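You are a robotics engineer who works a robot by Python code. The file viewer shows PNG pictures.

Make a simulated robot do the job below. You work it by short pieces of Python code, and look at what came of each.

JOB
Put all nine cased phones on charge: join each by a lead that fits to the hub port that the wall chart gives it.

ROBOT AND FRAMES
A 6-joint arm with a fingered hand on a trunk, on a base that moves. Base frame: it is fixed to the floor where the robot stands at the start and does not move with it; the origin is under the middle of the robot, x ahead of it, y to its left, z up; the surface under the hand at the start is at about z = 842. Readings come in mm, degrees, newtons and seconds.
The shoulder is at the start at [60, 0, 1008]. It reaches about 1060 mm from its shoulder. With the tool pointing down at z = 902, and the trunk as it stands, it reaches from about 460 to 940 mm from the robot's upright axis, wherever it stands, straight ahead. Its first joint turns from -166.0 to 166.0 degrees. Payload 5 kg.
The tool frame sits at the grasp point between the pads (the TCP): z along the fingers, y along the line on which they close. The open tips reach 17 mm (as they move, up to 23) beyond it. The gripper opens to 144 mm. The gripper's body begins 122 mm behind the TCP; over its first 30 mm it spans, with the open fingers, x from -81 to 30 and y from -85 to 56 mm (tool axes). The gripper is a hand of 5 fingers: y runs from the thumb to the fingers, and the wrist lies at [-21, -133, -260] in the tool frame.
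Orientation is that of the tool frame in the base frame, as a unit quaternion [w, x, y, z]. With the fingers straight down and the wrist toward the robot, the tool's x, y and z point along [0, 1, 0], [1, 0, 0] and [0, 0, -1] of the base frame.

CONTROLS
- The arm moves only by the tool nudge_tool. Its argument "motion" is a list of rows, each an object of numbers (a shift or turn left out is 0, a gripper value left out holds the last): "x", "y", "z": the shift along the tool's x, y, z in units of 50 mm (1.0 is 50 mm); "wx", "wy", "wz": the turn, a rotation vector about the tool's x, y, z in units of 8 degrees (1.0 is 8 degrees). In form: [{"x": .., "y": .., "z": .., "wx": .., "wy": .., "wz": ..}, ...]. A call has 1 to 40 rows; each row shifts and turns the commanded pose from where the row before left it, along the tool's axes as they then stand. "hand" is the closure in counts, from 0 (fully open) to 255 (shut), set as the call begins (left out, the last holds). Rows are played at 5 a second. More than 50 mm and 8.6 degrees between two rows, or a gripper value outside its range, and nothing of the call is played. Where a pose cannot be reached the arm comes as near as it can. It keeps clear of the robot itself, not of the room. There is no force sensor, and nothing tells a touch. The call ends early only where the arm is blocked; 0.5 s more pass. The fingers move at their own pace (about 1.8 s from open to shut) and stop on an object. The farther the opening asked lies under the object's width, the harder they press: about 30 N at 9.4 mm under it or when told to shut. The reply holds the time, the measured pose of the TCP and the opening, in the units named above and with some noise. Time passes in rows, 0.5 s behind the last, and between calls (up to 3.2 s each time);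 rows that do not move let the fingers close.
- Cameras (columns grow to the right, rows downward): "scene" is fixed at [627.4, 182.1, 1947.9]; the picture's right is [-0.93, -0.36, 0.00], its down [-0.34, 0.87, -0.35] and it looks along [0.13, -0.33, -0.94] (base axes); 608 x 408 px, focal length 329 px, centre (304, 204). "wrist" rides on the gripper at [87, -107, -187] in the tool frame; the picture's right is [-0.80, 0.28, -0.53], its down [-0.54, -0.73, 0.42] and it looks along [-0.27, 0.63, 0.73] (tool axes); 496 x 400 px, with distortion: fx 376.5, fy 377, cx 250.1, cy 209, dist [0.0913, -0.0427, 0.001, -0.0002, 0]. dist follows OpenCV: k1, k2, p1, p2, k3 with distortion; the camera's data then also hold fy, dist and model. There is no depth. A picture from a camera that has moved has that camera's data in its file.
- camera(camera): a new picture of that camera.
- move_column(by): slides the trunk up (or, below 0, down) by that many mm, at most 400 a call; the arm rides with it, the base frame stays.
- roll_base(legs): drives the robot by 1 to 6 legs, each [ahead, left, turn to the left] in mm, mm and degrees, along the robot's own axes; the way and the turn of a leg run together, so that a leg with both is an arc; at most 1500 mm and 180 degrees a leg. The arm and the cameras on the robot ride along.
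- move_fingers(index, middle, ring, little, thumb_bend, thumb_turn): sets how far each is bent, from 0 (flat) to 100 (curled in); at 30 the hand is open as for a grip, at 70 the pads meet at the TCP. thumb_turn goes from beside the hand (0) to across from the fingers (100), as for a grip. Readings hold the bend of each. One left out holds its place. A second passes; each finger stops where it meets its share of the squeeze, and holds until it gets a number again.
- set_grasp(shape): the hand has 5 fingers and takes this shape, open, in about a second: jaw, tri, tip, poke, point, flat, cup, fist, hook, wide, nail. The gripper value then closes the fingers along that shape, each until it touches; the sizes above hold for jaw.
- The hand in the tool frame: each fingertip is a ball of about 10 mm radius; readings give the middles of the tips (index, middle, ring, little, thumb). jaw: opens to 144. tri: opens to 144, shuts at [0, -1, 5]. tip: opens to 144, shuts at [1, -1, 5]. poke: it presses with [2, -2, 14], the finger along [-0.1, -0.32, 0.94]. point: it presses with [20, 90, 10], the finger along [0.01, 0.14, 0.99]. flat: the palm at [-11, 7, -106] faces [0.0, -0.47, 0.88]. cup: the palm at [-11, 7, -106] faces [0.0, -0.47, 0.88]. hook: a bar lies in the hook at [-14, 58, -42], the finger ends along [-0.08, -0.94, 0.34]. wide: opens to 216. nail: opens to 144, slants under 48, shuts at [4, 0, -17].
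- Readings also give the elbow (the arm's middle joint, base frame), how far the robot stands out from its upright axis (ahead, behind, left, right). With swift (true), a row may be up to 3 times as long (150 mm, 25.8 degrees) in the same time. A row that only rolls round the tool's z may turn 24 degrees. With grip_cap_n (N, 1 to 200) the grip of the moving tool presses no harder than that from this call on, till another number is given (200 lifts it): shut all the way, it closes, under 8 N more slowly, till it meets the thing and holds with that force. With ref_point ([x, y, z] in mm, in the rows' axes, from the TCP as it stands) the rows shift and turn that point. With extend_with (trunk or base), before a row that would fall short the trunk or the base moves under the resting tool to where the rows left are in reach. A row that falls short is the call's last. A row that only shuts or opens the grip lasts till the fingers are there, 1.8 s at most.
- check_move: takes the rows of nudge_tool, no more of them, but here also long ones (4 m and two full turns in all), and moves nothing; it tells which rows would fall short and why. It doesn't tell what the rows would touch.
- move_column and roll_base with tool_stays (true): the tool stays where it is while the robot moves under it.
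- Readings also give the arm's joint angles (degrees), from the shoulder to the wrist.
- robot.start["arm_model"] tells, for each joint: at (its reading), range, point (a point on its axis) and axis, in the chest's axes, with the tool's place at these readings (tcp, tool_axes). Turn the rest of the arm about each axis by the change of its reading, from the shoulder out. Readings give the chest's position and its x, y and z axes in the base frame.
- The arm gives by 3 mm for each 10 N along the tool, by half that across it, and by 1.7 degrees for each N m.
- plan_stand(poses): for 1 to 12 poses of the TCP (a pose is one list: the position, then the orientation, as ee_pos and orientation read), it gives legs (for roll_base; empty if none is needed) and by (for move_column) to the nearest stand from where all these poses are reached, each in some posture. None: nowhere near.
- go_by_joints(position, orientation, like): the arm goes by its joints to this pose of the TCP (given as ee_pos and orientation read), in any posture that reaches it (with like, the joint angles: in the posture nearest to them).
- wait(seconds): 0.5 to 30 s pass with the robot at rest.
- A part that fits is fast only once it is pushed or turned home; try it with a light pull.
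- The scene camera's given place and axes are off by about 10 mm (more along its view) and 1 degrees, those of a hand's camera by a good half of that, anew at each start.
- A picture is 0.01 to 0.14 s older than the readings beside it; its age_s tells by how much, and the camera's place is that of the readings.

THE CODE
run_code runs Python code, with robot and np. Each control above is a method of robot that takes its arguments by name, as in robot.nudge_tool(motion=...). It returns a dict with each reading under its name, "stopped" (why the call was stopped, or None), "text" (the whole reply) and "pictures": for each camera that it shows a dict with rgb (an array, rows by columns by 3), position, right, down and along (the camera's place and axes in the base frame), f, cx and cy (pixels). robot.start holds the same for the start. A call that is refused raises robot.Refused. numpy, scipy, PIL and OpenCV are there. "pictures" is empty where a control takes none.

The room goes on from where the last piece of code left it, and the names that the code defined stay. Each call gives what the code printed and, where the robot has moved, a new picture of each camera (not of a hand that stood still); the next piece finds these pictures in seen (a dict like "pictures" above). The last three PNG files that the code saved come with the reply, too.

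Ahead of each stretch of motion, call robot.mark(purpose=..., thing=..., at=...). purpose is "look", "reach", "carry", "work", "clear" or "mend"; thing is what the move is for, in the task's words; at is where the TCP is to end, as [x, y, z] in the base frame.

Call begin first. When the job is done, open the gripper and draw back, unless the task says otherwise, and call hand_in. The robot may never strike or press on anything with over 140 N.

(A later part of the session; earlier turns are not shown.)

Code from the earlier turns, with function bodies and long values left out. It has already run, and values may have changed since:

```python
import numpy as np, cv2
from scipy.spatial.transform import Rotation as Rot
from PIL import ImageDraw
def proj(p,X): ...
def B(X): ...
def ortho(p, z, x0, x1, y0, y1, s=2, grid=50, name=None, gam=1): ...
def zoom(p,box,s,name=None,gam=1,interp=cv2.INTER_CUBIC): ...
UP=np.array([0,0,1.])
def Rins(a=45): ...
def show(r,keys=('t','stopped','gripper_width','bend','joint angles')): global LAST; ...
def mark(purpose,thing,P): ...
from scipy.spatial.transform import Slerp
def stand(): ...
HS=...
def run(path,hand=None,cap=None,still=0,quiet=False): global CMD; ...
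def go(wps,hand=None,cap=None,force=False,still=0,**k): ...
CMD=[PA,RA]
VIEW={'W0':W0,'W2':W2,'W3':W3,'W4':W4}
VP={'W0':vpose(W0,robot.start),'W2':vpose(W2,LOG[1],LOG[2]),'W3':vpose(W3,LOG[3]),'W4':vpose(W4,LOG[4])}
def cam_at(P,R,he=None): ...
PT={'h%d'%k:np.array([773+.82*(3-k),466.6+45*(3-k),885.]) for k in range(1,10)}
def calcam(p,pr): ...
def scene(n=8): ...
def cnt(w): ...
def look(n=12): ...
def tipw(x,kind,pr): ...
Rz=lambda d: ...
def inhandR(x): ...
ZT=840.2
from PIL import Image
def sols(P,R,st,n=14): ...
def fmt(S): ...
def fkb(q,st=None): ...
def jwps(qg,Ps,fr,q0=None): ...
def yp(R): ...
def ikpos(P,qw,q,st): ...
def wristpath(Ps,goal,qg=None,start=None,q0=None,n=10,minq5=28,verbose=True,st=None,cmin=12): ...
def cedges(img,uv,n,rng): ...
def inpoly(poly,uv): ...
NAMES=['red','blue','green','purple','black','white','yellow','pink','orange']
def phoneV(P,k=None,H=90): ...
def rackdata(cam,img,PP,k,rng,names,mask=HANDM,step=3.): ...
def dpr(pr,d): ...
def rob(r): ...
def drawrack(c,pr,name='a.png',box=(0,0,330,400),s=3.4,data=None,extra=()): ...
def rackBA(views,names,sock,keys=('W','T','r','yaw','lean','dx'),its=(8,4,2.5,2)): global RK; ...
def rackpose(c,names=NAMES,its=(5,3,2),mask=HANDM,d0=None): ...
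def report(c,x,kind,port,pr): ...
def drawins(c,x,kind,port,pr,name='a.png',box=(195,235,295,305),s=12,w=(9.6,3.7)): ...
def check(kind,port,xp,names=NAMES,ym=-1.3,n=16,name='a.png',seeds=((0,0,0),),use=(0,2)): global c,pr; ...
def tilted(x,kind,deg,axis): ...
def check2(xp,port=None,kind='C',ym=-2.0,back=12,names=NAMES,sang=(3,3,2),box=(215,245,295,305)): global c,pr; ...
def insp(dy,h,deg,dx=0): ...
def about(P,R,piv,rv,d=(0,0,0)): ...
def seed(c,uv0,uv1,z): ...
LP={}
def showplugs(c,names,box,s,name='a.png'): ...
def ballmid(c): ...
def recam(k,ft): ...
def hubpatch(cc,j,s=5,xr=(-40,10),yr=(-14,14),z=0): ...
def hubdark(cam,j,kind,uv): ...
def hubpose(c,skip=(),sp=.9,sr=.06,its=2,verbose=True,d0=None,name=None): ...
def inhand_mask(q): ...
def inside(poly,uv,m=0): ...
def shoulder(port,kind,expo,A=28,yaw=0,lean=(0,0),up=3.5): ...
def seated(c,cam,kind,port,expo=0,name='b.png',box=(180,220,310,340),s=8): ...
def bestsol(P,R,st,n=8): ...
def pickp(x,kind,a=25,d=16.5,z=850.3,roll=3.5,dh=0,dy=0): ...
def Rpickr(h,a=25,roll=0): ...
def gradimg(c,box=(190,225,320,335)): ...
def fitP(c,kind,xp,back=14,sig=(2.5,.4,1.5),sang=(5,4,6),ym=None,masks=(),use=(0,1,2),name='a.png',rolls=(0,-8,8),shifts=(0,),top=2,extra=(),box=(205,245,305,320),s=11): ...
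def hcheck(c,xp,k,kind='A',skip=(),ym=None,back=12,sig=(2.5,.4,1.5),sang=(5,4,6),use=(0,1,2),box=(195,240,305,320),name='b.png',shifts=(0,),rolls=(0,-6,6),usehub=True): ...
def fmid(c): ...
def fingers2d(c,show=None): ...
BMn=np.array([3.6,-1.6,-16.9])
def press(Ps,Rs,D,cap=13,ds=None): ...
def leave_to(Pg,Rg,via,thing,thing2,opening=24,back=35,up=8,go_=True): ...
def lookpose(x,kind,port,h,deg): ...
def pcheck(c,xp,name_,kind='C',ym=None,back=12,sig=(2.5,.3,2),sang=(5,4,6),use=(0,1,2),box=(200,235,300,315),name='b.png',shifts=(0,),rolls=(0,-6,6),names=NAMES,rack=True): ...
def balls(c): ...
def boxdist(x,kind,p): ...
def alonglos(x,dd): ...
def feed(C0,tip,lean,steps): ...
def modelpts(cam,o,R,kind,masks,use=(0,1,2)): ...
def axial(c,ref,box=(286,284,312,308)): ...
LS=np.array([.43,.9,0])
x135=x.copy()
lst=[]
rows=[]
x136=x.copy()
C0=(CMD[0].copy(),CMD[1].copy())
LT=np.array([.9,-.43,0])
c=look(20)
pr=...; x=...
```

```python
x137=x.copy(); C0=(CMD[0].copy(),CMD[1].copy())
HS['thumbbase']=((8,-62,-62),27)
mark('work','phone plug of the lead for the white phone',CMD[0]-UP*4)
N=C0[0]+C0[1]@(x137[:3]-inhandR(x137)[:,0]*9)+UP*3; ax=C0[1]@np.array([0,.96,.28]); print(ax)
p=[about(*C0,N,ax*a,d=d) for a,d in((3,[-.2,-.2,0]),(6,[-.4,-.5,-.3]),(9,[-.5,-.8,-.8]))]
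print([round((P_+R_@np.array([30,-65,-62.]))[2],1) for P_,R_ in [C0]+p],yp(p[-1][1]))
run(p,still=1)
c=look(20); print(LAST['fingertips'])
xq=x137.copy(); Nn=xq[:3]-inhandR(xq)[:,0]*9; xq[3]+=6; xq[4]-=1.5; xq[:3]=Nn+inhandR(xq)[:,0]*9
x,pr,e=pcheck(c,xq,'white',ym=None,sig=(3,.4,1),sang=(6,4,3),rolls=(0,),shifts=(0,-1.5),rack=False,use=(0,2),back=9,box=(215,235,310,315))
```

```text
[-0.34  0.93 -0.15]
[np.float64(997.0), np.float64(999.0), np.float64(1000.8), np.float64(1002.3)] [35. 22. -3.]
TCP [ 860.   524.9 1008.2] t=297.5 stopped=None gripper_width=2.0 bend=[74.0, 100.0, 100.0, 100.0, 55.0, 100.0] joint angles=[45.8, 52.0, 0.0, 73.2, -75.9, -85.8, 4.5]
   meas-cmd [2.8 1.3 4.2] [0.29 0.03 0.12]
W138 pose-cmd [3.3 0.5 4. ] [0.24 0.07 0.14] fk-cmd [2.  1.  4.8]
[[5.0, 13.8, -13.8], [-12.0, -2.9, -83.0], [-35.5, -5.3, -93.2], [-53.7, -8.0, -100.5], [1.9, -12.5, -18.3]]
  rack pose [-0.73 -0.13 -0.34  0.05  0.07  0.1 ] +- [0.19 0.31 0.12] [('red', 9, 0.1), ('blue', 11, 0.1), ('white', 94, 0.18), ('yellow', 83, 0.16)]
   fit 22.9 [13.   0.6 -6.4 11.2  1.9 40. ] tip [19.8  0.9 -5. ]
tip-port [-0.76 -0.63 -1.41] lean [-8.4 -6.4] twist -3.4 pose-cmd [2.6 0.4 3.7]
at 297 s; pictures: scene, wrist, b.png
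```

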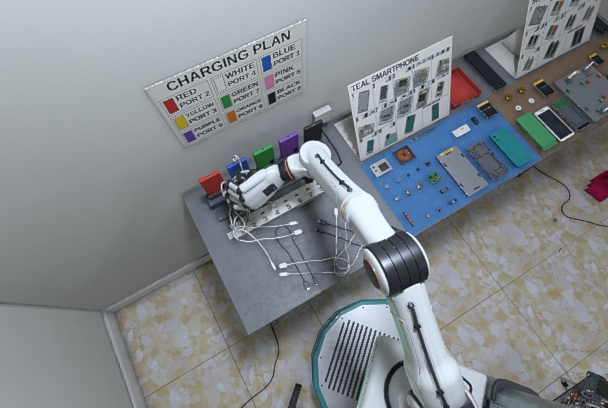

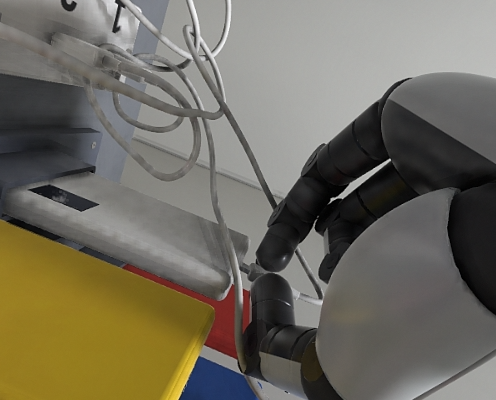

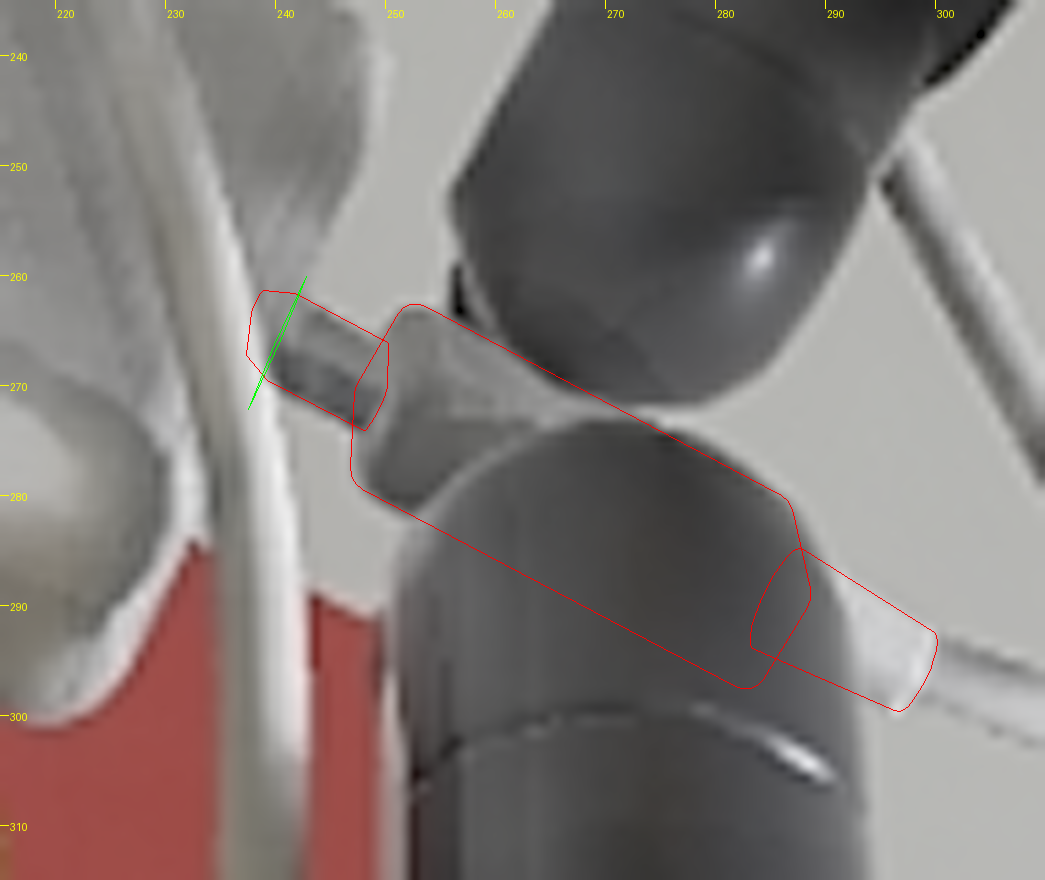

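```python
x138=x.copy(); C0=(CMD[0].copy(),CMD[1].copy()); del HS['thumbbase']
Pm,Rm=pr; tip=tipw(x138,'C',pr)
rv=np.array([6.0,-8.4,0])
p=[]
for f,dz in((.35,3.4),(.7,3.6),(1.0,4.0)):
    P_,R_=about(Pm,C0[1],tip,rv*f); p.append((P_+[-.5,.3,-dz],R_))
print([(P_-C0[0]).round(1) for P_,R_ in p],yp(p[-1][1]))
run(p,still=1)
c=look(20); print(LAST['fingertips'])
x,pr,e=pcheck(c,x138,'white',ym=None,sig=(3,.4,1),sang=(4,4,3),rolls=(0,),shifts=(0,-1.5),rack=False,use=(0,2),back=9,box=(215,235,310,315))
```

```text
[array([1.2, 0.1, 1. ]), array([ 0.3, -0.6,  1.5]), array([-0.5, -1.1,  1.6])] [35. 12. -3.]
TCP [ 858.2  523.4 1009.3] t=298.3 stopped=None gripper_width=2.2 bend=[74.0, 100.0, 100.0, 100.0, 55.0, 100.0] joint angles=[46.9, 53.7, 0.0, 76.7, -65.9, -90.3, -7.2]
   meas-cmd [1.6 0.9 3.7] [-0.24  0.36  0.33]
Traceback (most recent call last):
  File "code218", line 9, in <module>
    c=look(20); print(LAST['fingertips'])
  File "code21", line 14, in look
    print(k,'pose-cmd',(pr[0]-CMD[0]).round(1),np.degrees(Rot.from_matrix(pr[1]@CMD[1].T).as_rotvec()).round(2),'fk-cmd',(fkpose(LAST['joint angles'],ST)[0]-CMD[0]).round(1))
                                                                                                                          ~~~~~~^^^^^^^^^^^^^^^^^^^^^^^^^
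  File "code17", line 4, in fkpose
    p,r=fk(np.array(q,float)); Rb=Rot.from_euler('z',st[2],degrees=True).as_matrix(); return fromchest(p,st),Rb@r
        ~~^^^^^^^^^^^^^^^^^^^
  File "code6", line 21, in fk
    Ri=rv(a,np.radians(q[i]-Q0[i])); t=t+R@(JP[i]-Ri@JP[i]); R=R@Ri
TypeError: 'numpy.ndarray' object is not callable
at 298 s; pictures: scene, wrist
```

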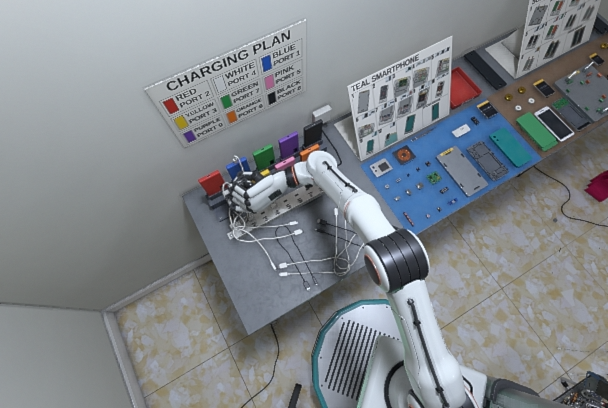

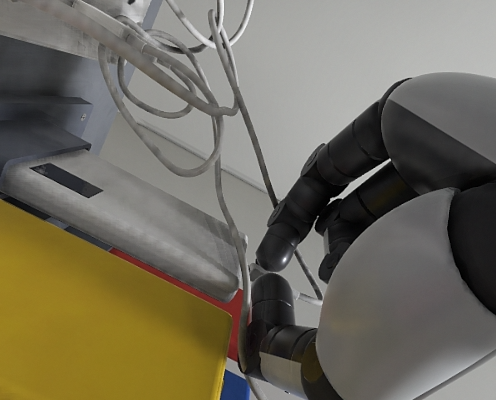

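```python
def rv(a,t): return cv2.Rodrigues(np.asarray(a,float)*t)[0]
print(fkb(LAST['joint angles'])[0],CMD[0])
c=look(20); print(LAST['fingertips'])
x,pr,e=pcheck(c,x138,'white',ym=None,sig=(3,.4,1),sang=(4,4,3),rolls=(0,),shifts=(0,-1.5),rack=False,use=(0,2),back=9,box=(215,235,310,315))
```

```text
[ 856.76  523.89 1010.09] [ 856.63  522.46 1005.62]
W140 pose-cmd [2.  0.8 3.7] [-0.17  0.39  0.22] fk-cmd [0.3 1.7 3.7]
[[6.5, 12.7, -13.9], [-12.0, -2.9, -83.0], [-35.5, -5.3, -93.2], [-53.7, -8.0, -100.5], [1.9, -12.5, -18.3]]
  rack pose [-0.85 -0.26 -0.36  0.02  0.04  0.12] +- [0.23 0.47 0.14] [('blue', 5, 0.24), ('white', 100, 0.26), ('yellow', 80, 0.2)]
   fit 20.5 [13.   0.7 -6.2 11.5  2.3 40.4] tip [19.8  1.  -4.8]
tip-port [-0.11  0.33 -2.03] lean [-0.4 -0.4] twist -4.2 pose-cmd [1.2 0.6 3.3]
at 298 s; pictures: b.png
```

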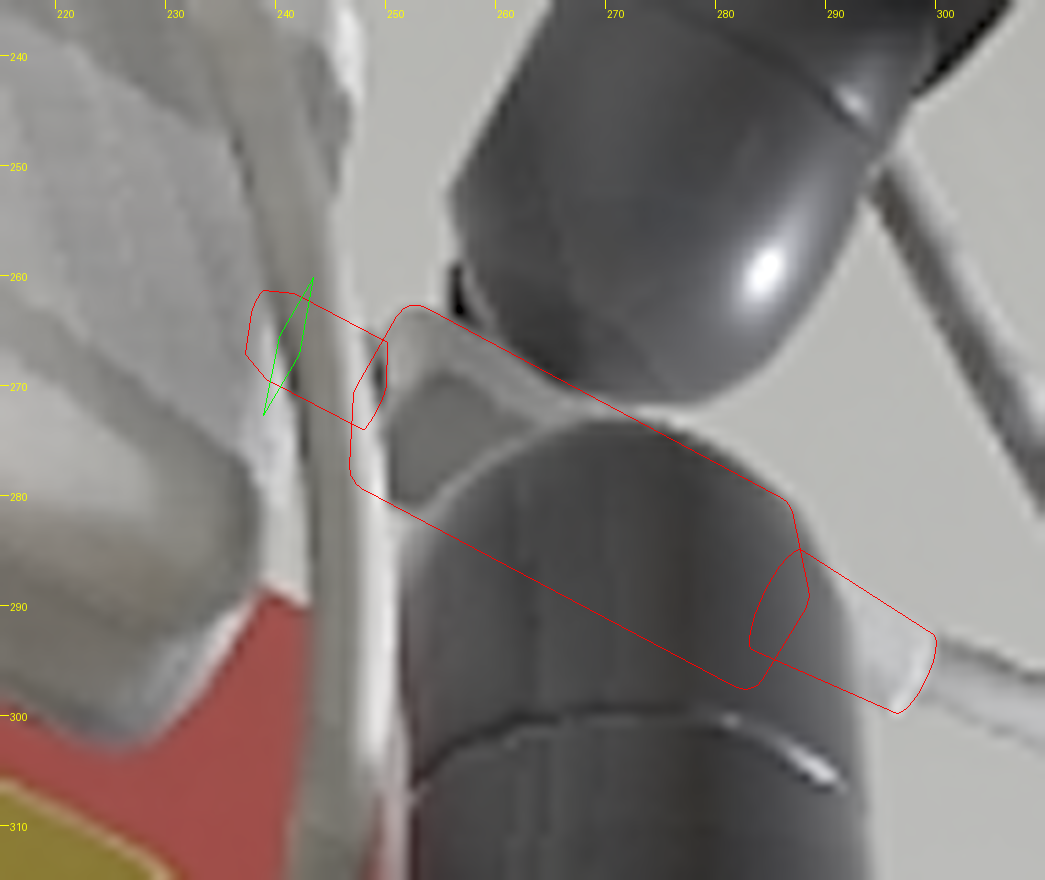

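```python
x140=x.copy(); C0=(CMD[0].copy(),CMD[1].copy()); tip=tipw(x140,'C',pr)
run([about(*C0,tip,r_,d=d) for r_,d in(([0,0,1.5],[.4,0,-.6]),([0,1,3],[.6,0,-1.3]),([0,0,3.5],[.6,0,-2.0]))],still=1)
c=look(20); print(LAST['fingertips'])
x,pr,e=pcheck(c,x140,'white',ym=None,sig=(3,.4,1),sang=(3,3,3),rolls=(0,),shifts=(0,-1.5),rack=False,use=(0,2),back=9,box=(215,235,310,315))
```

```text
TCP [ 857.6  524.1 1007.9] t=299.3 stopped=None gripper_width=2.2 bend=[74.0, 100.0, 100.0, 100.0, 55.0, 100.0] joint angles=[47.4, 56.2, 0.0, 72.2, -66.8, -94.3, -4.1]
   meas-cmd [0.7 1.3 4.3] [-0.11  0.02 -0.14]
W141 pose-cmd [1.  0.5 4.2] [-0.09 -0.01 -0.1 ] fk-cmd [0.9 0.5 5.3]
[[4.7, 12.7, -13.7], [-12.0, -2.9, -83.0], [-35.5, -5.3, -93.2], [-53.7, -8.0, -100.5], [1.9, -12.5, -18.3]]
  rack pose [-0.6  -0.01 -0.29 -0.01  0.01  0.01] +- [0.28 0.74 0.2 ] [('blue', 3, 0.25), ('white', 45, 0.2), ('yellow', 8, 0.16)]
   fit 17.1 [12.7  0.9 -6.  13.6  3.5 39.6] tip [19.4  1.3 -4.4]
tip-port [ 0.05  0.74 -3.21] lean [0.9 1.8] twist -0.3 pose-cmd [0.4 0.4 3.9]
at 300 s; pictures: scene, wrist, b.png
```

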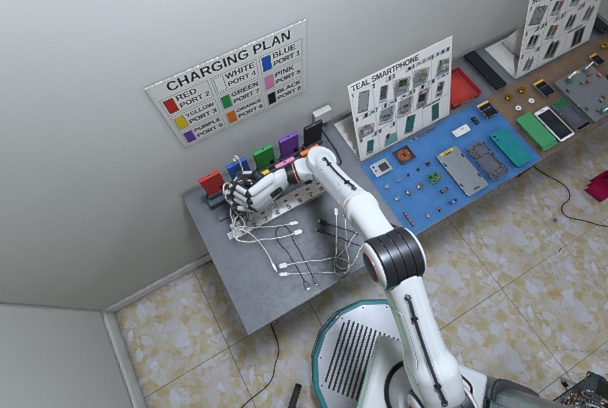

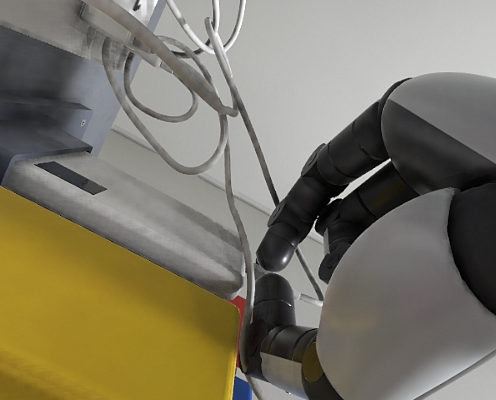

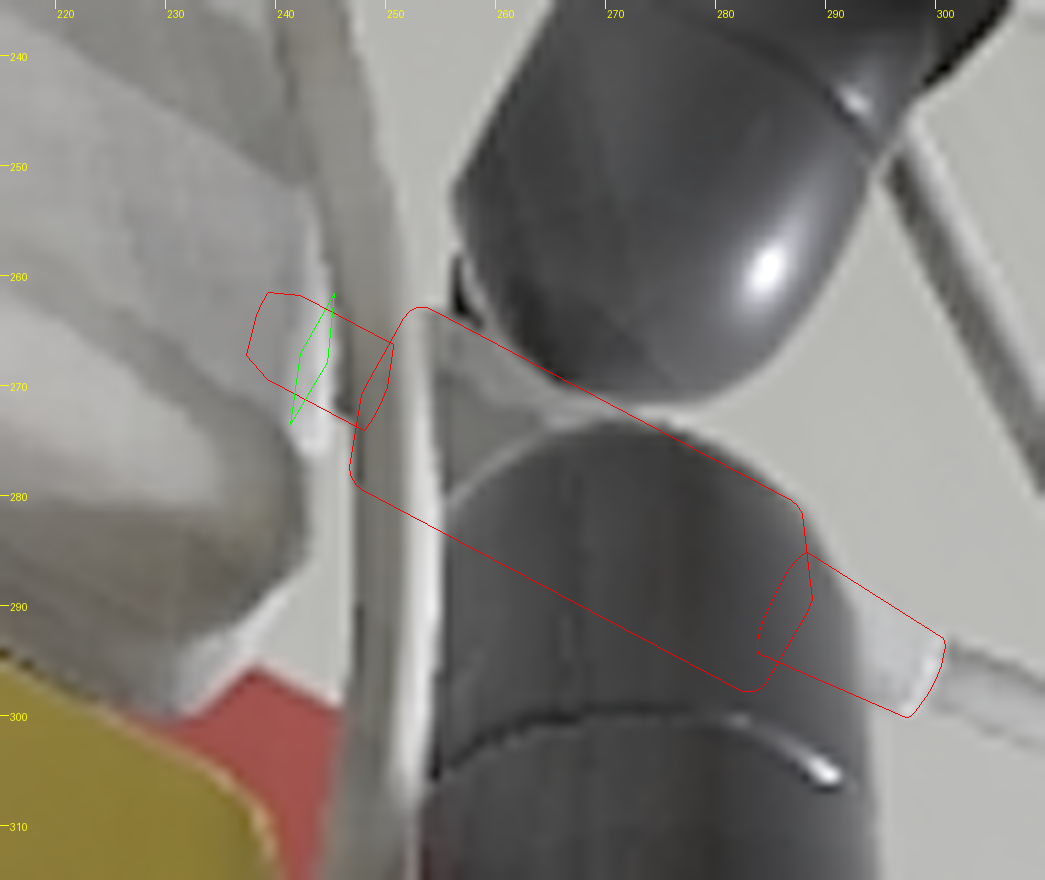

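```python
x141=x.copy(); C0=(CMD[0].copy(),CMD[1].copy()); tip=tipw(x141,'C',pr)
run([about(*C0,tip,r_,d=d) for r_,d in(([-.8,.8,-1],[0,0,-.7]),([-1.2,1.2,-1],[0,-.3,-1.4]))],still=1)
c=look(20); print(LAST['fingertips'])
x,pr,e=pcheck(c,x141,'white',ym=None,sig=(3,.4,1),sang=(2,2,2),rolls=(0,),shifts=(0,-1.5),rack=False,use=(0,2),back=9,box=(215,235,310,315))
```

```text
TCP [ 857.6  524.9 1006. ] t=300.5 stopped=None gripper_width=2.2 bend=[74.0, 100.0, 100.0, 100.0, 55.0, 100.0] joint angles=[47.1, 55.2, 0.0, 72.9, -68.4, -92.3, -3.2]
   meas-cmd [0.3 2.2 4. ] [0.01 0.23 0.25]
W142 pose-cmd [0.7 1.6 4.7] [-0.03  0.22  0.19] fk-cmd [0.6 1.  6.2]
[[4.7, 12.7, -13.7], [-12.0, -2.9, -83.0], [-35.5, -5.3, -93.2], [-53.7, -8.0, -100.5], [0.3, -12.2, -17.9]]
  rack pose [-0.28 -0.76  0.43  0.03  0.01  0.04] +- [0.3  0.76 0.18] [('blue', 3, 1.65), ('white', 47, 0.22), ('yellow', 16, 0.43)]
   fit 16.8 [12.2  1.3 -7.1 10.7  3.7 41.1] tip [19.   1.7 -5.8]
tip-port [-1.32  0.42 -2.65] lean [-2.9 -0.8] twist -2.6 pose-cmd [0.4 0.9 5.2]
at 300 s; pictures: scene, wrist, b.png
```

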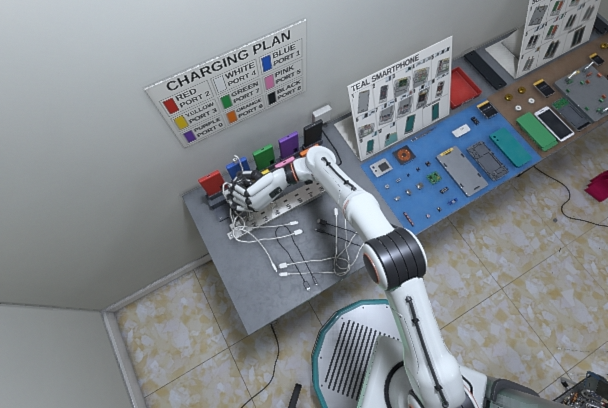

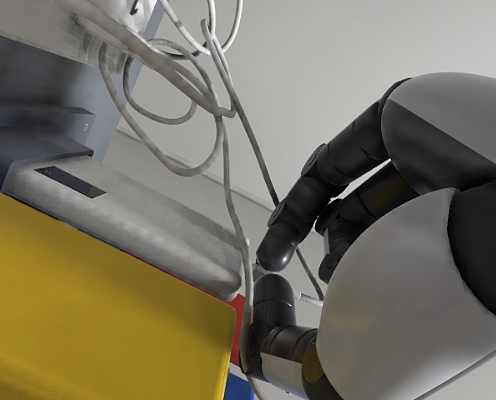

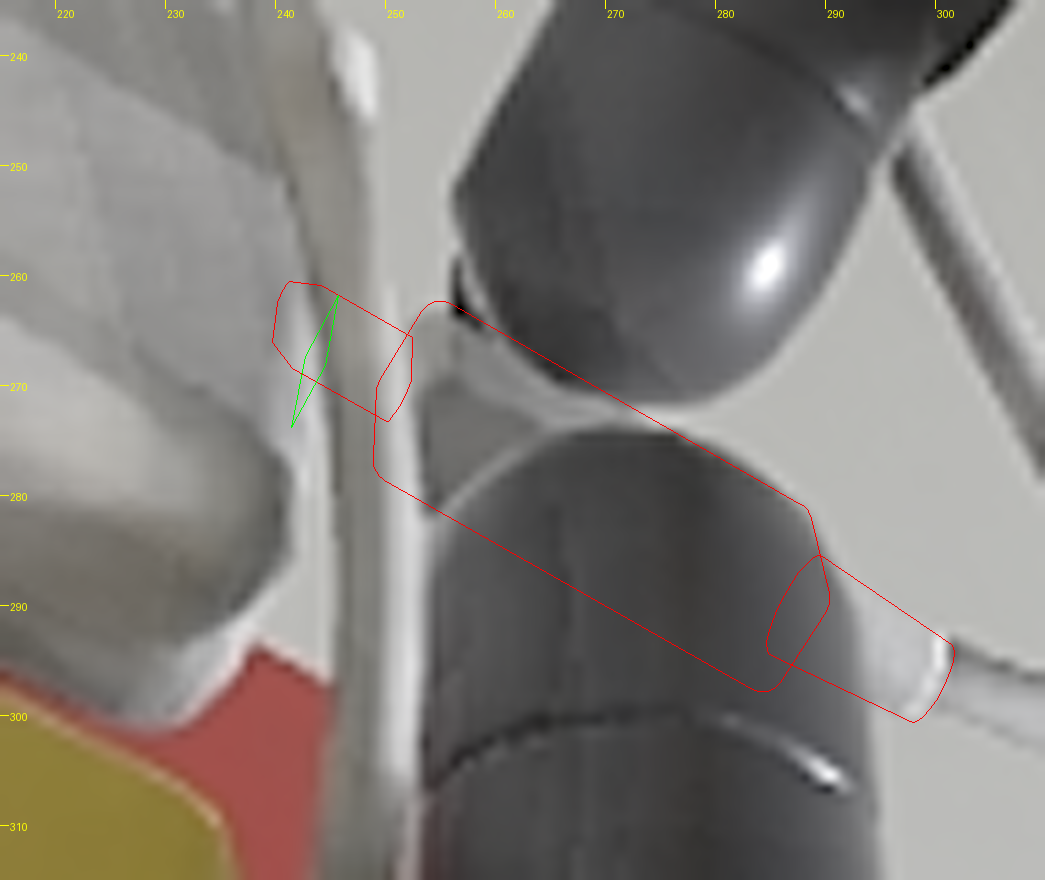

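```python
C0=(CMD[0].copy(),CMD[1].copy())
run([(C0[0]+[0,.5,2.5],C0[1]),(C0[0]+[0,.6,4.2],C0[1])])
run([tuple(CMD)],hand=cnt(21))
Ps,Rs=shoulder(PT['white'],'C',3.9,A=24,yaw=10,up=3.8)
def midR(A_,B_,f=.5): return Slerp([0,1],Rot.from_matrix([A_,B_]))(f).as_matrix()
Gc=CMD[0]+CMD[1]@BMn; Gs=Ps+Rs@BMn; Rm=midR(CMD[1],Rs,.4)
go([(Gc*.45+Gs*.55-Rm@BMn,Rm),(Ps,Rs)],v=12,w=7,acc=2)
c=look(12); print(LAST['fingertips'],ballmid(c))
pr=rackpose(c); seated(c,cam_at(*pr),'C',PT['white'],3.9); print(pr[0]-CMD[0])
```

```text
TCP [ 857.6  524.9 1006.1] t=301.0 stopped=None gripper_width=2.2 bend=[74.0, 100.0, 100.0, 100.0, 55.0, 100.0] joint angles=[47.1, 55.0, 0.0, 73.0, -68.5, -92.2, -3.0]
   meas-cmd [ 0.3  1.6 -0.1] [-0.09  0.36  0.25]
TCP [ 860.1  524.1 1005.8] t=302.3 stopped=None gripper_width=23.7 bend=[72.0, 93.0, 95.0, 96.0, 48.0, 100.0] joint angles=[47.0, 55.3, 0.0, 72.8, -68.5, -92.1, -3.2]
   meas-cmd [ 2.8  0.8 -0.4] [-0.22  0.37  0.17]
  sim: rows 6 err 0.0 jump 7 margin 51 q5 57..89 clear 15 ('thumb', 'front') q [ 40.  38.   0.  96. -60. -57. -12.]
TCP [ 868.5  522.7 1018. ] t=304.2 stopped=None gripper_width=21.9 bend=[72.0, 93.0, 95.0, 96.0, 49.0, 100.0] joint angles=[39.8, 38.5, 0.0, 95.1, -60.9, -56.0, -12.2]
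   meas-cmd [ 1.5  0.7 -2. ] [-0.35  0.16  0.1 ]
W143 pose-cmd [ 1.5  0.4 -2.6] [-0.34  0.19  0.08] fk-cmd [ 0.8  0.3 -0.3]
[[4.7, 21.7, -16.7], [-11.4, -6.0, -67.0], [-35.1, -9.5, -77.5], [-50.8, -10.2, -88.1], [2.8, -21.5, -17.3]] (array([ 848.11,  541.16, 1019.86]), array([ 855.18,  498.56, 1022.07]))
  rack pose [-0.    0.18  0.69  0.07  0.02 -0.01] +- [0.21 0.13 0.08] [('red', 19, 0.05), ('blue', 34, 0.1), ('white', 111, 0.31), ('yellow', 69, 0.07)]
[ 1.5   0.61 -1.96]
at 304 s; pictures: scene, wrist, b.png
```

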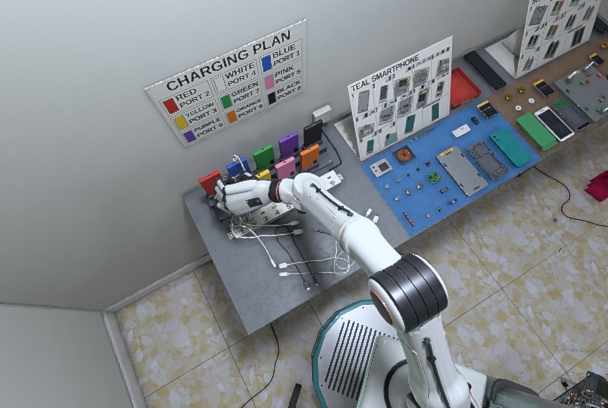

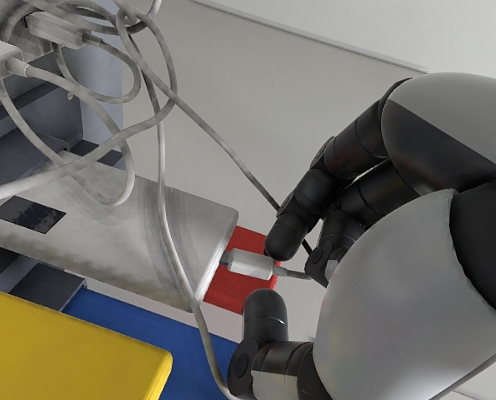

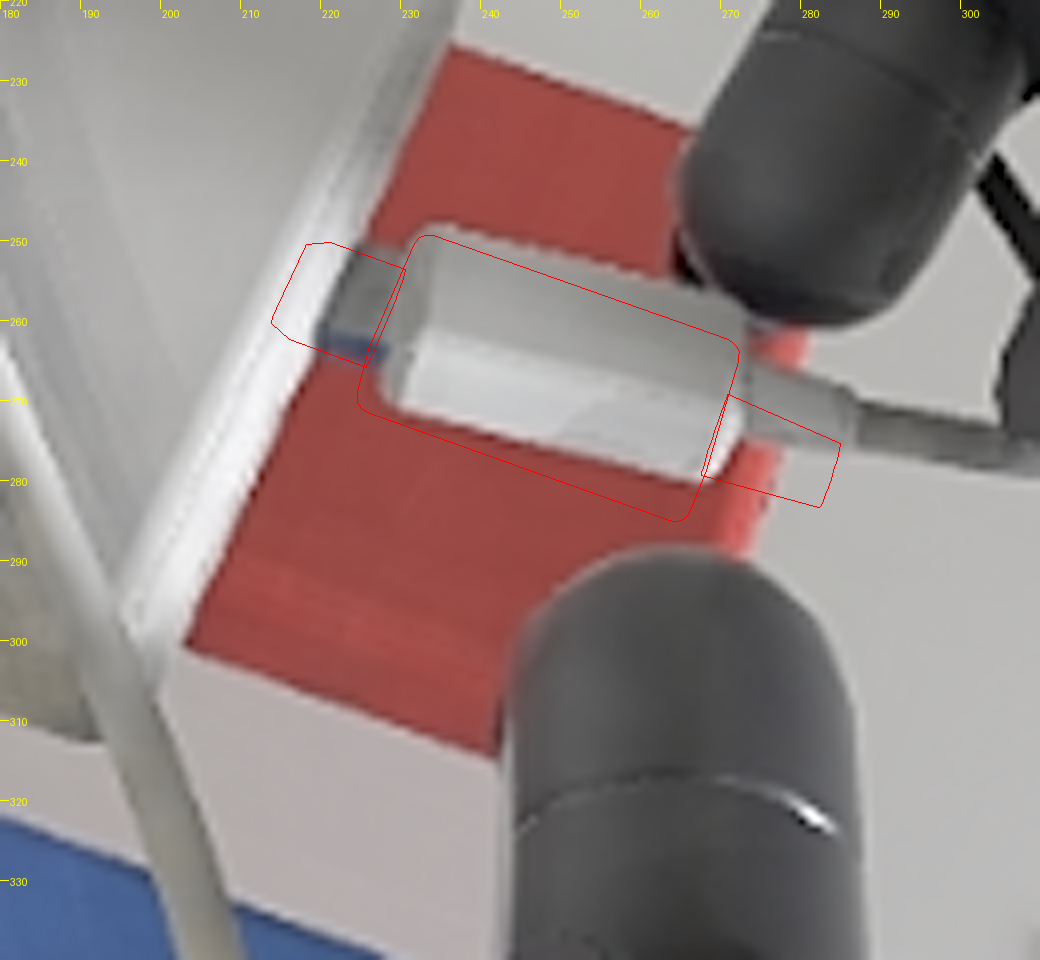

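```python
P1=CMD[0]+[-2.6,.8,2.6]
run([(P1,Rs)],still=1)
run([(P1,Rs)],hand=255,cap=13); print(LAST['fingertips'])
run([(P1+d,Rs) for d in([.8,-.7,-2.5],[1.8,-1.3,-5],[2.2,-1.5,-7.5],[2.2,-1.5,-9.5])],still=1)
c=look(12); print(LAST['fingertips'],ballmid(c))
pr=rackpose(c); seated(c,cam_at(*pr),'C',PT['white'],2); print(pr[0]-CMD[0])
```

```text
TCP [ 867.5  523.6 1021.1] t=304.8 stopped=None gripper_width=21.6 bend=[72.0, 93.0, 95.0, 96.0, 49.0, 100.0] joint angles=[39.8, 37.9, 0.0, 95.5, -61.0, -56.0, -12.1]
   meas-cmd [ 3.1  0.8 -1.5] [-0.4   0.14  0.19]
TCP [ 866.6  523.8 1022.4] t=306.4 stopped=None gripper_width=2.9 bend=[75.0, 97.0, 98.0, 100.0, 55.0, 100.0] joint angles=[39.7, 37.9, 0.0, 95.4, -61.2, -56.0, -11.9]
   meas-cmd [ 2.2  1.  -0.2] [-0.4   0.14  0.19]
[[5.5, 7.9, -18.3], [-12.2, -6.4, -75.8], [-35.1, -9.7, -86.3], [-51.6, -9.8, -95.0], [3.1, -12.2, -19.5]]
TCP [ 866.5  523.6 1019.4] t=307.7 stopped=None gripper_width=0.3 bend=[75.0, 100.0, 100.0, 100.0, 55.0, 100.0] joint angles=[39.9, 38.5, 0.0, 95.2, -60.8, -56.3, -12.2]
   meas-cmd [-0.1  2.3  6.3] [-0.34 -0.01  0.19]
W144 pose-cmd [0.5 1.4 6.6] [-0.26 -0.02  0.14] fk-cmd [0.5 0.6 6.5]
[[5.3, 6.6, -17.6], [-11.3, -3.8, -82.9], [-36.3, -7.0, -92.3], [-52.7, -8.2, -99.6], [3.2, -11.3, -18.6]] (array([ 848.06,  526.34, 1022.07]), array([ 850.85,  508.67, 1024.48]))
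  rack pose [-0.37 -0.34 -0.27  0.08  0.03  0.  ] +- [0.21 0.13 0.08] [('red', 21, 0.07), ('blue', 36, 0.1), ('white', 113, 0.29), ('yellow', 69, 0.09)]
[0.16 1.07 6.36]
at 308 s; pictures: scene, wrist, b.png
```

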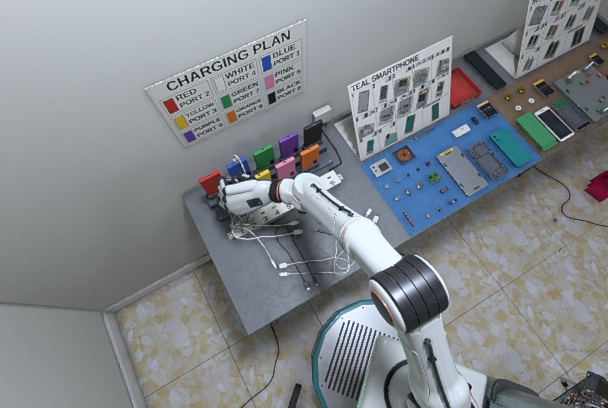

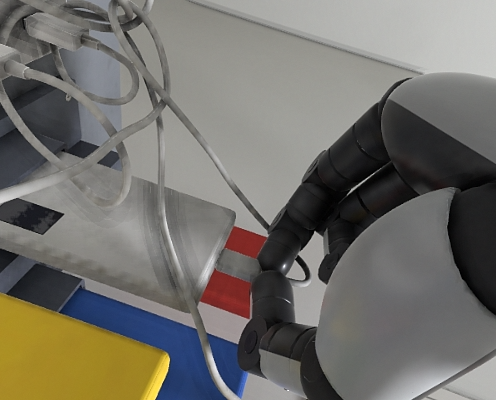

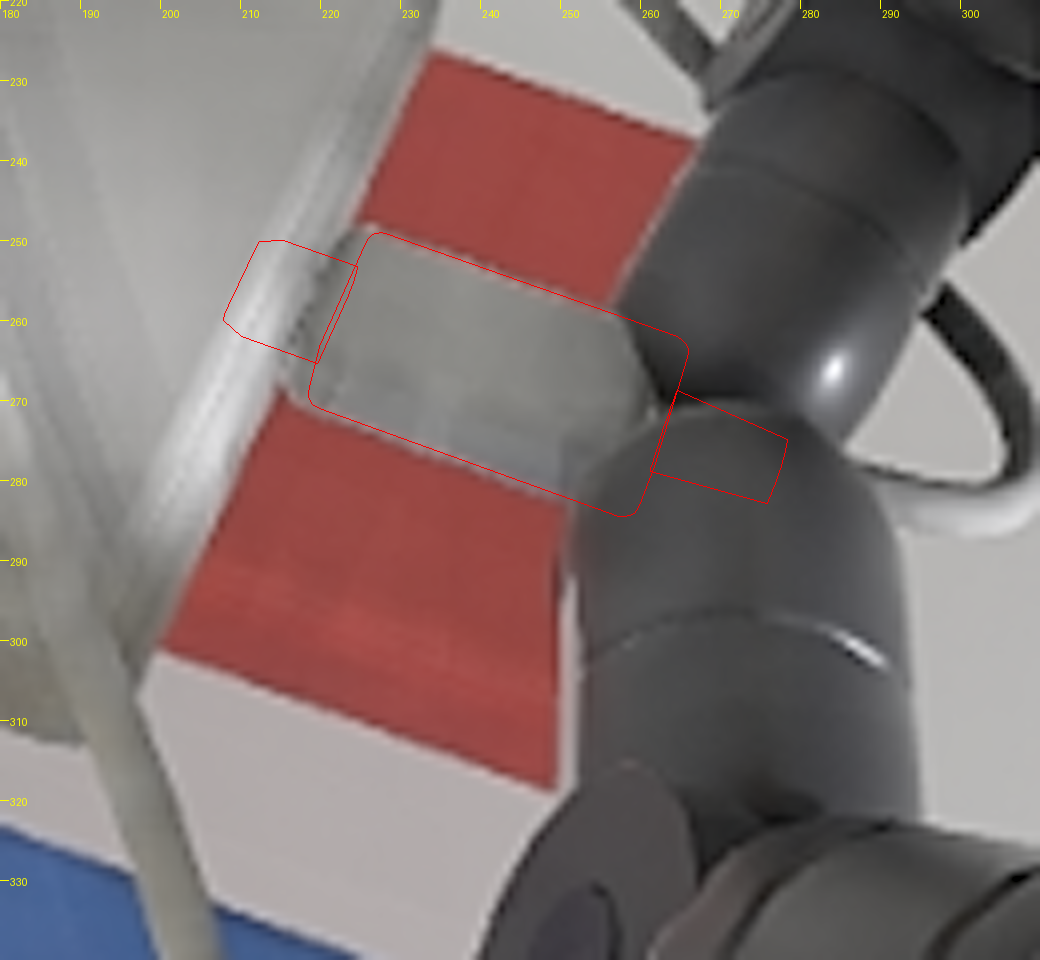

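```python
seated(c,cam_at(*pr),'C',PT['white'],0,box=(200,235,280,295),s=14)
zoom(c,(200,235,280,295),14,'a.png',gam=.7)
```

```text
at 308 s; pictures: b.png, a.png
```

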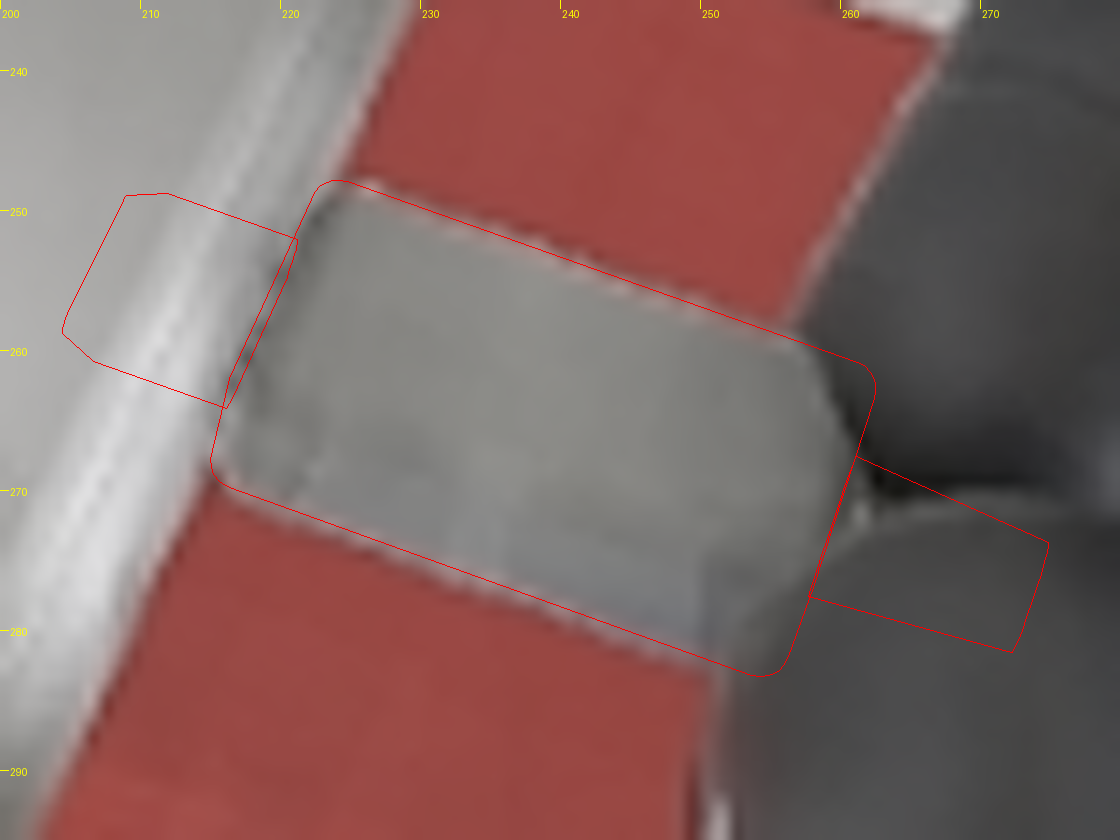

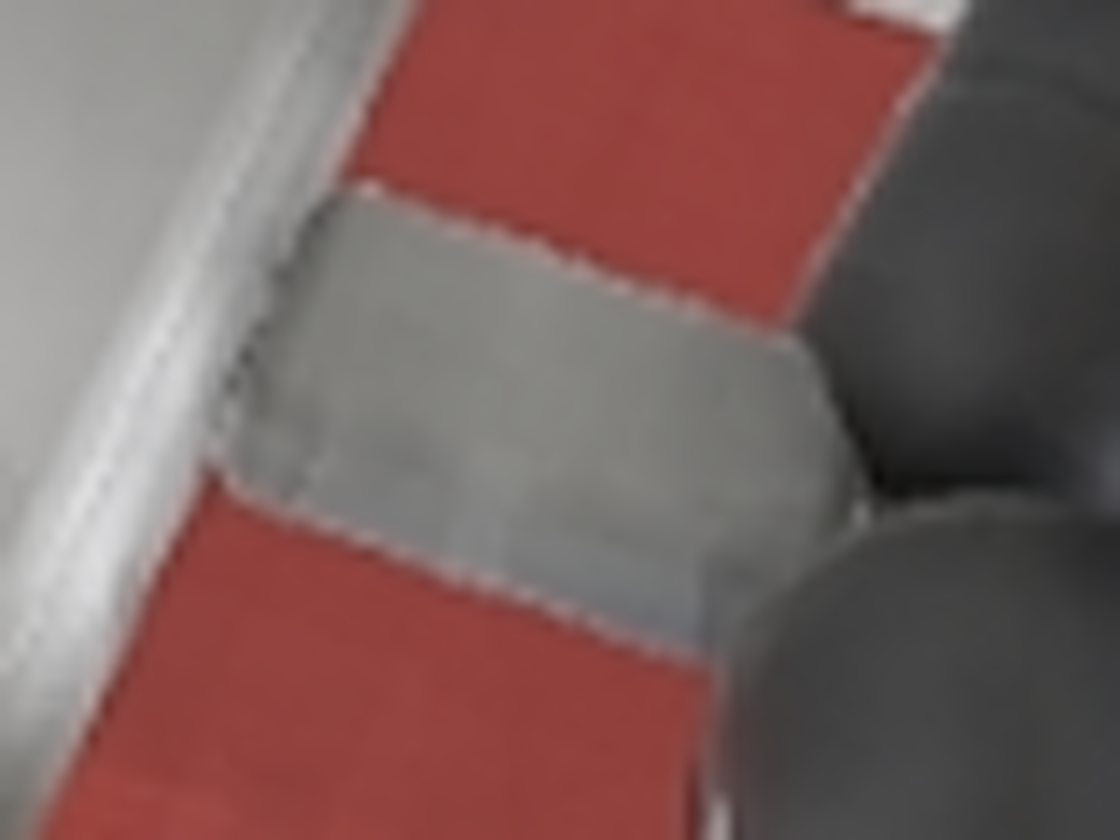

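```python
Pq=CMD[0].copy()
run([(Pq+[.8,.3,-.5],Rs),(Pq+[0,.5,-.9],Rs)])
run([(Pq+[0,.6,z],Rs) for z in (2,6,9.3)],still=1)
c=look(10); print(LAST['fingertips'])
pr=rackpose(c); print(pr[0]-CMD[0]); seated(c,cam_at(*pr),'C',PT['white'],0,box=(200,235,280,295),s=12)
sc=scene(12); ortho(sc,ZT+5,430,900,230,720,s=2.4,name='a.png',gam=.8)
```

```text
TCP [ 866.8  523.7 1019.2] t=308.5 stopped=None gripper_width=0.3 bend=[75.0, 100.0, 100.0, 100.0, 55.0, 100.0] joint angles=[39.8, 38.5, 0.0, 95.1, -60.7, -56.2, -12.2]
   meas-cmd [0.2 1.9 7. ] [-0.14  0.08  0.06]
TCP [ 868.7  522.8 1020.3] t=309.6 stopped=None gripper_width=0.3 bend=[75.0, 100.0, 100.0, 100.0, 55.0, 100.0] joint angles=[39.9, 38.3, 0.0, 95.0, -61.2, -56.1, -11.7]
   meas-cmd [ 2.1  0.9 -2.1] [-0.26  0.2   0.16]
W145 pose-cmd [ 1.8  0.9 -1.8] [-0.19  0.18  0.16] fk-cmd [ 1.5 -0.3  0.1]
[[5.3, 6.6, -17.6], [-11.3, -3.8, -82.9], [-35.6, -7.0, -92.9], [-52.7, -8.2, -99.6], [3.2, -11.3, -18.6]]
  rack pose [-0.07 -0.48  0.22  0.03  0.02 -0.01] +- [0.2  0.12 0.08] [('red', 22, 0.11), ('blue', 36, 0.09), ('white', 114, 0.28), ('yellow', 69, 0.08)]
[ 1.75  0.4  -1.62]
at 310 s; pictures: scene, wrist, b.png, a.png
```

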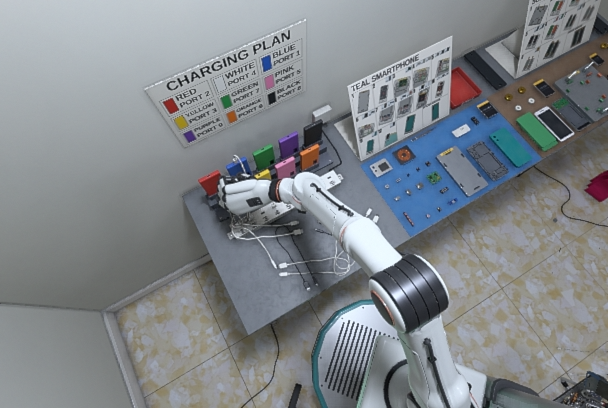

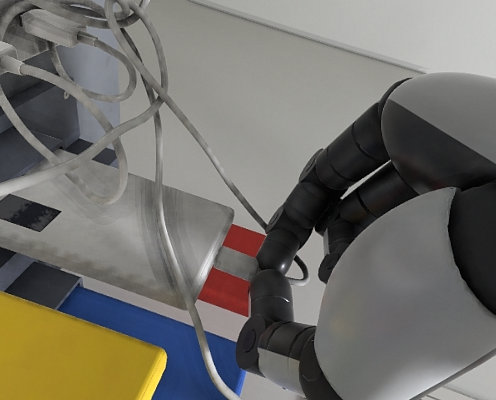

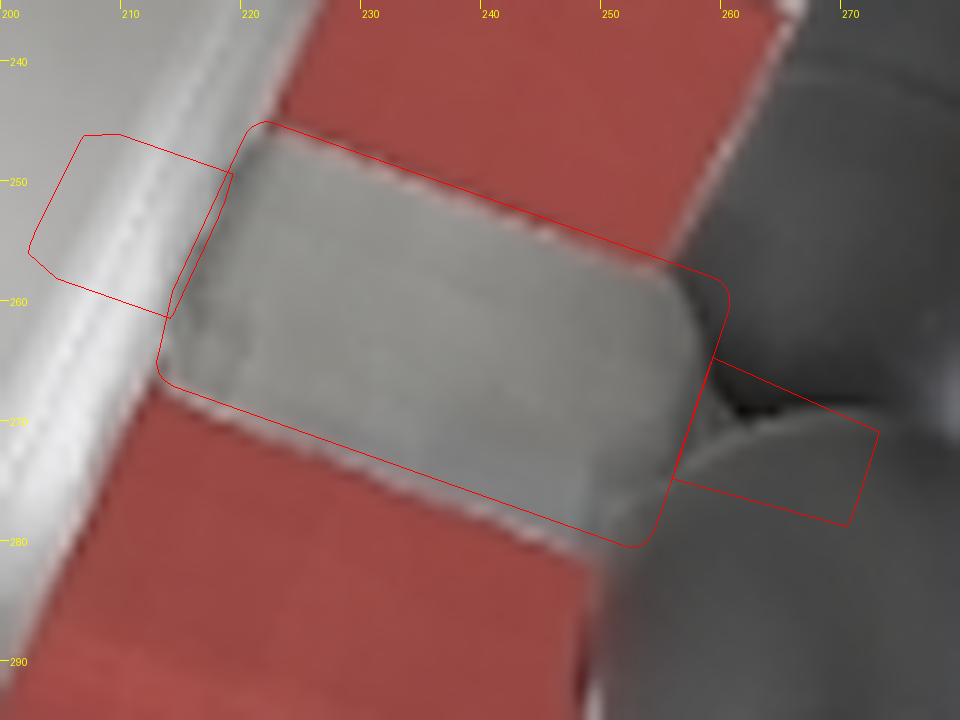

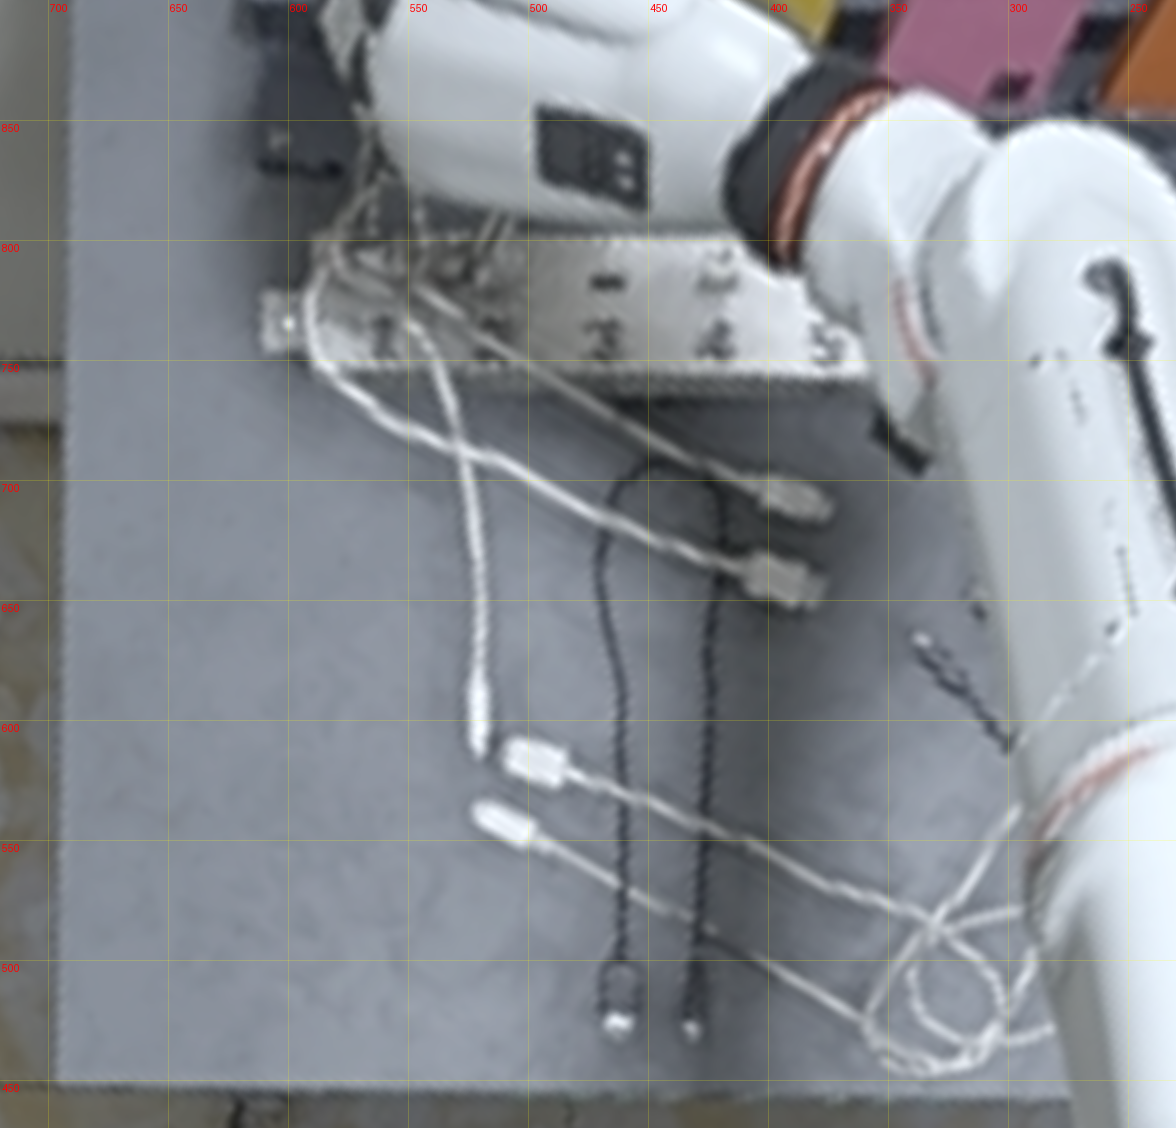

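```python
DONE=['blue','white']
for yaw in(-90,-60,90,60):
  for A in(20,28):
    R_=Rz(yaw)@Rins(A); P_=PT['red']+UP*22-R_@np.array([4,0,-15.]); print(yaw,A,fmt(sols(P_,R_,stand(),14)))
LP['L2C']=np.array([591,521,181.])
Pg,Rg=pickp(LP['L2C'],'C',z=850.3+20,roll=0,d=16); print(fmt(sols(Pg,Rg,stand(),14)))
ortho(sc,ZT+6,540,680,460,580,s=8,name='a.png',gam=.9,grid=20)
```

```text
-90 20 
-90 28 
-60 20 [10, 52, 69, 98, -56, -125] m47 c25knuc | [10, 52, 69, -111, 56, 25] m53 c25knuc
-60 28 [12, 50, 68, 106, -49, -131] m41 c28knuc | [12, 50, 68, -100, 49, 23] m64 c28knuc
90 20 
90 28 
60 20 
60 28 
[37, 55, 76, -114, -92, 108] m50 c29curl | [37, 55, 76, 11, 92, -126] m46 c29curl
at 310 s; pictures: a.png
```

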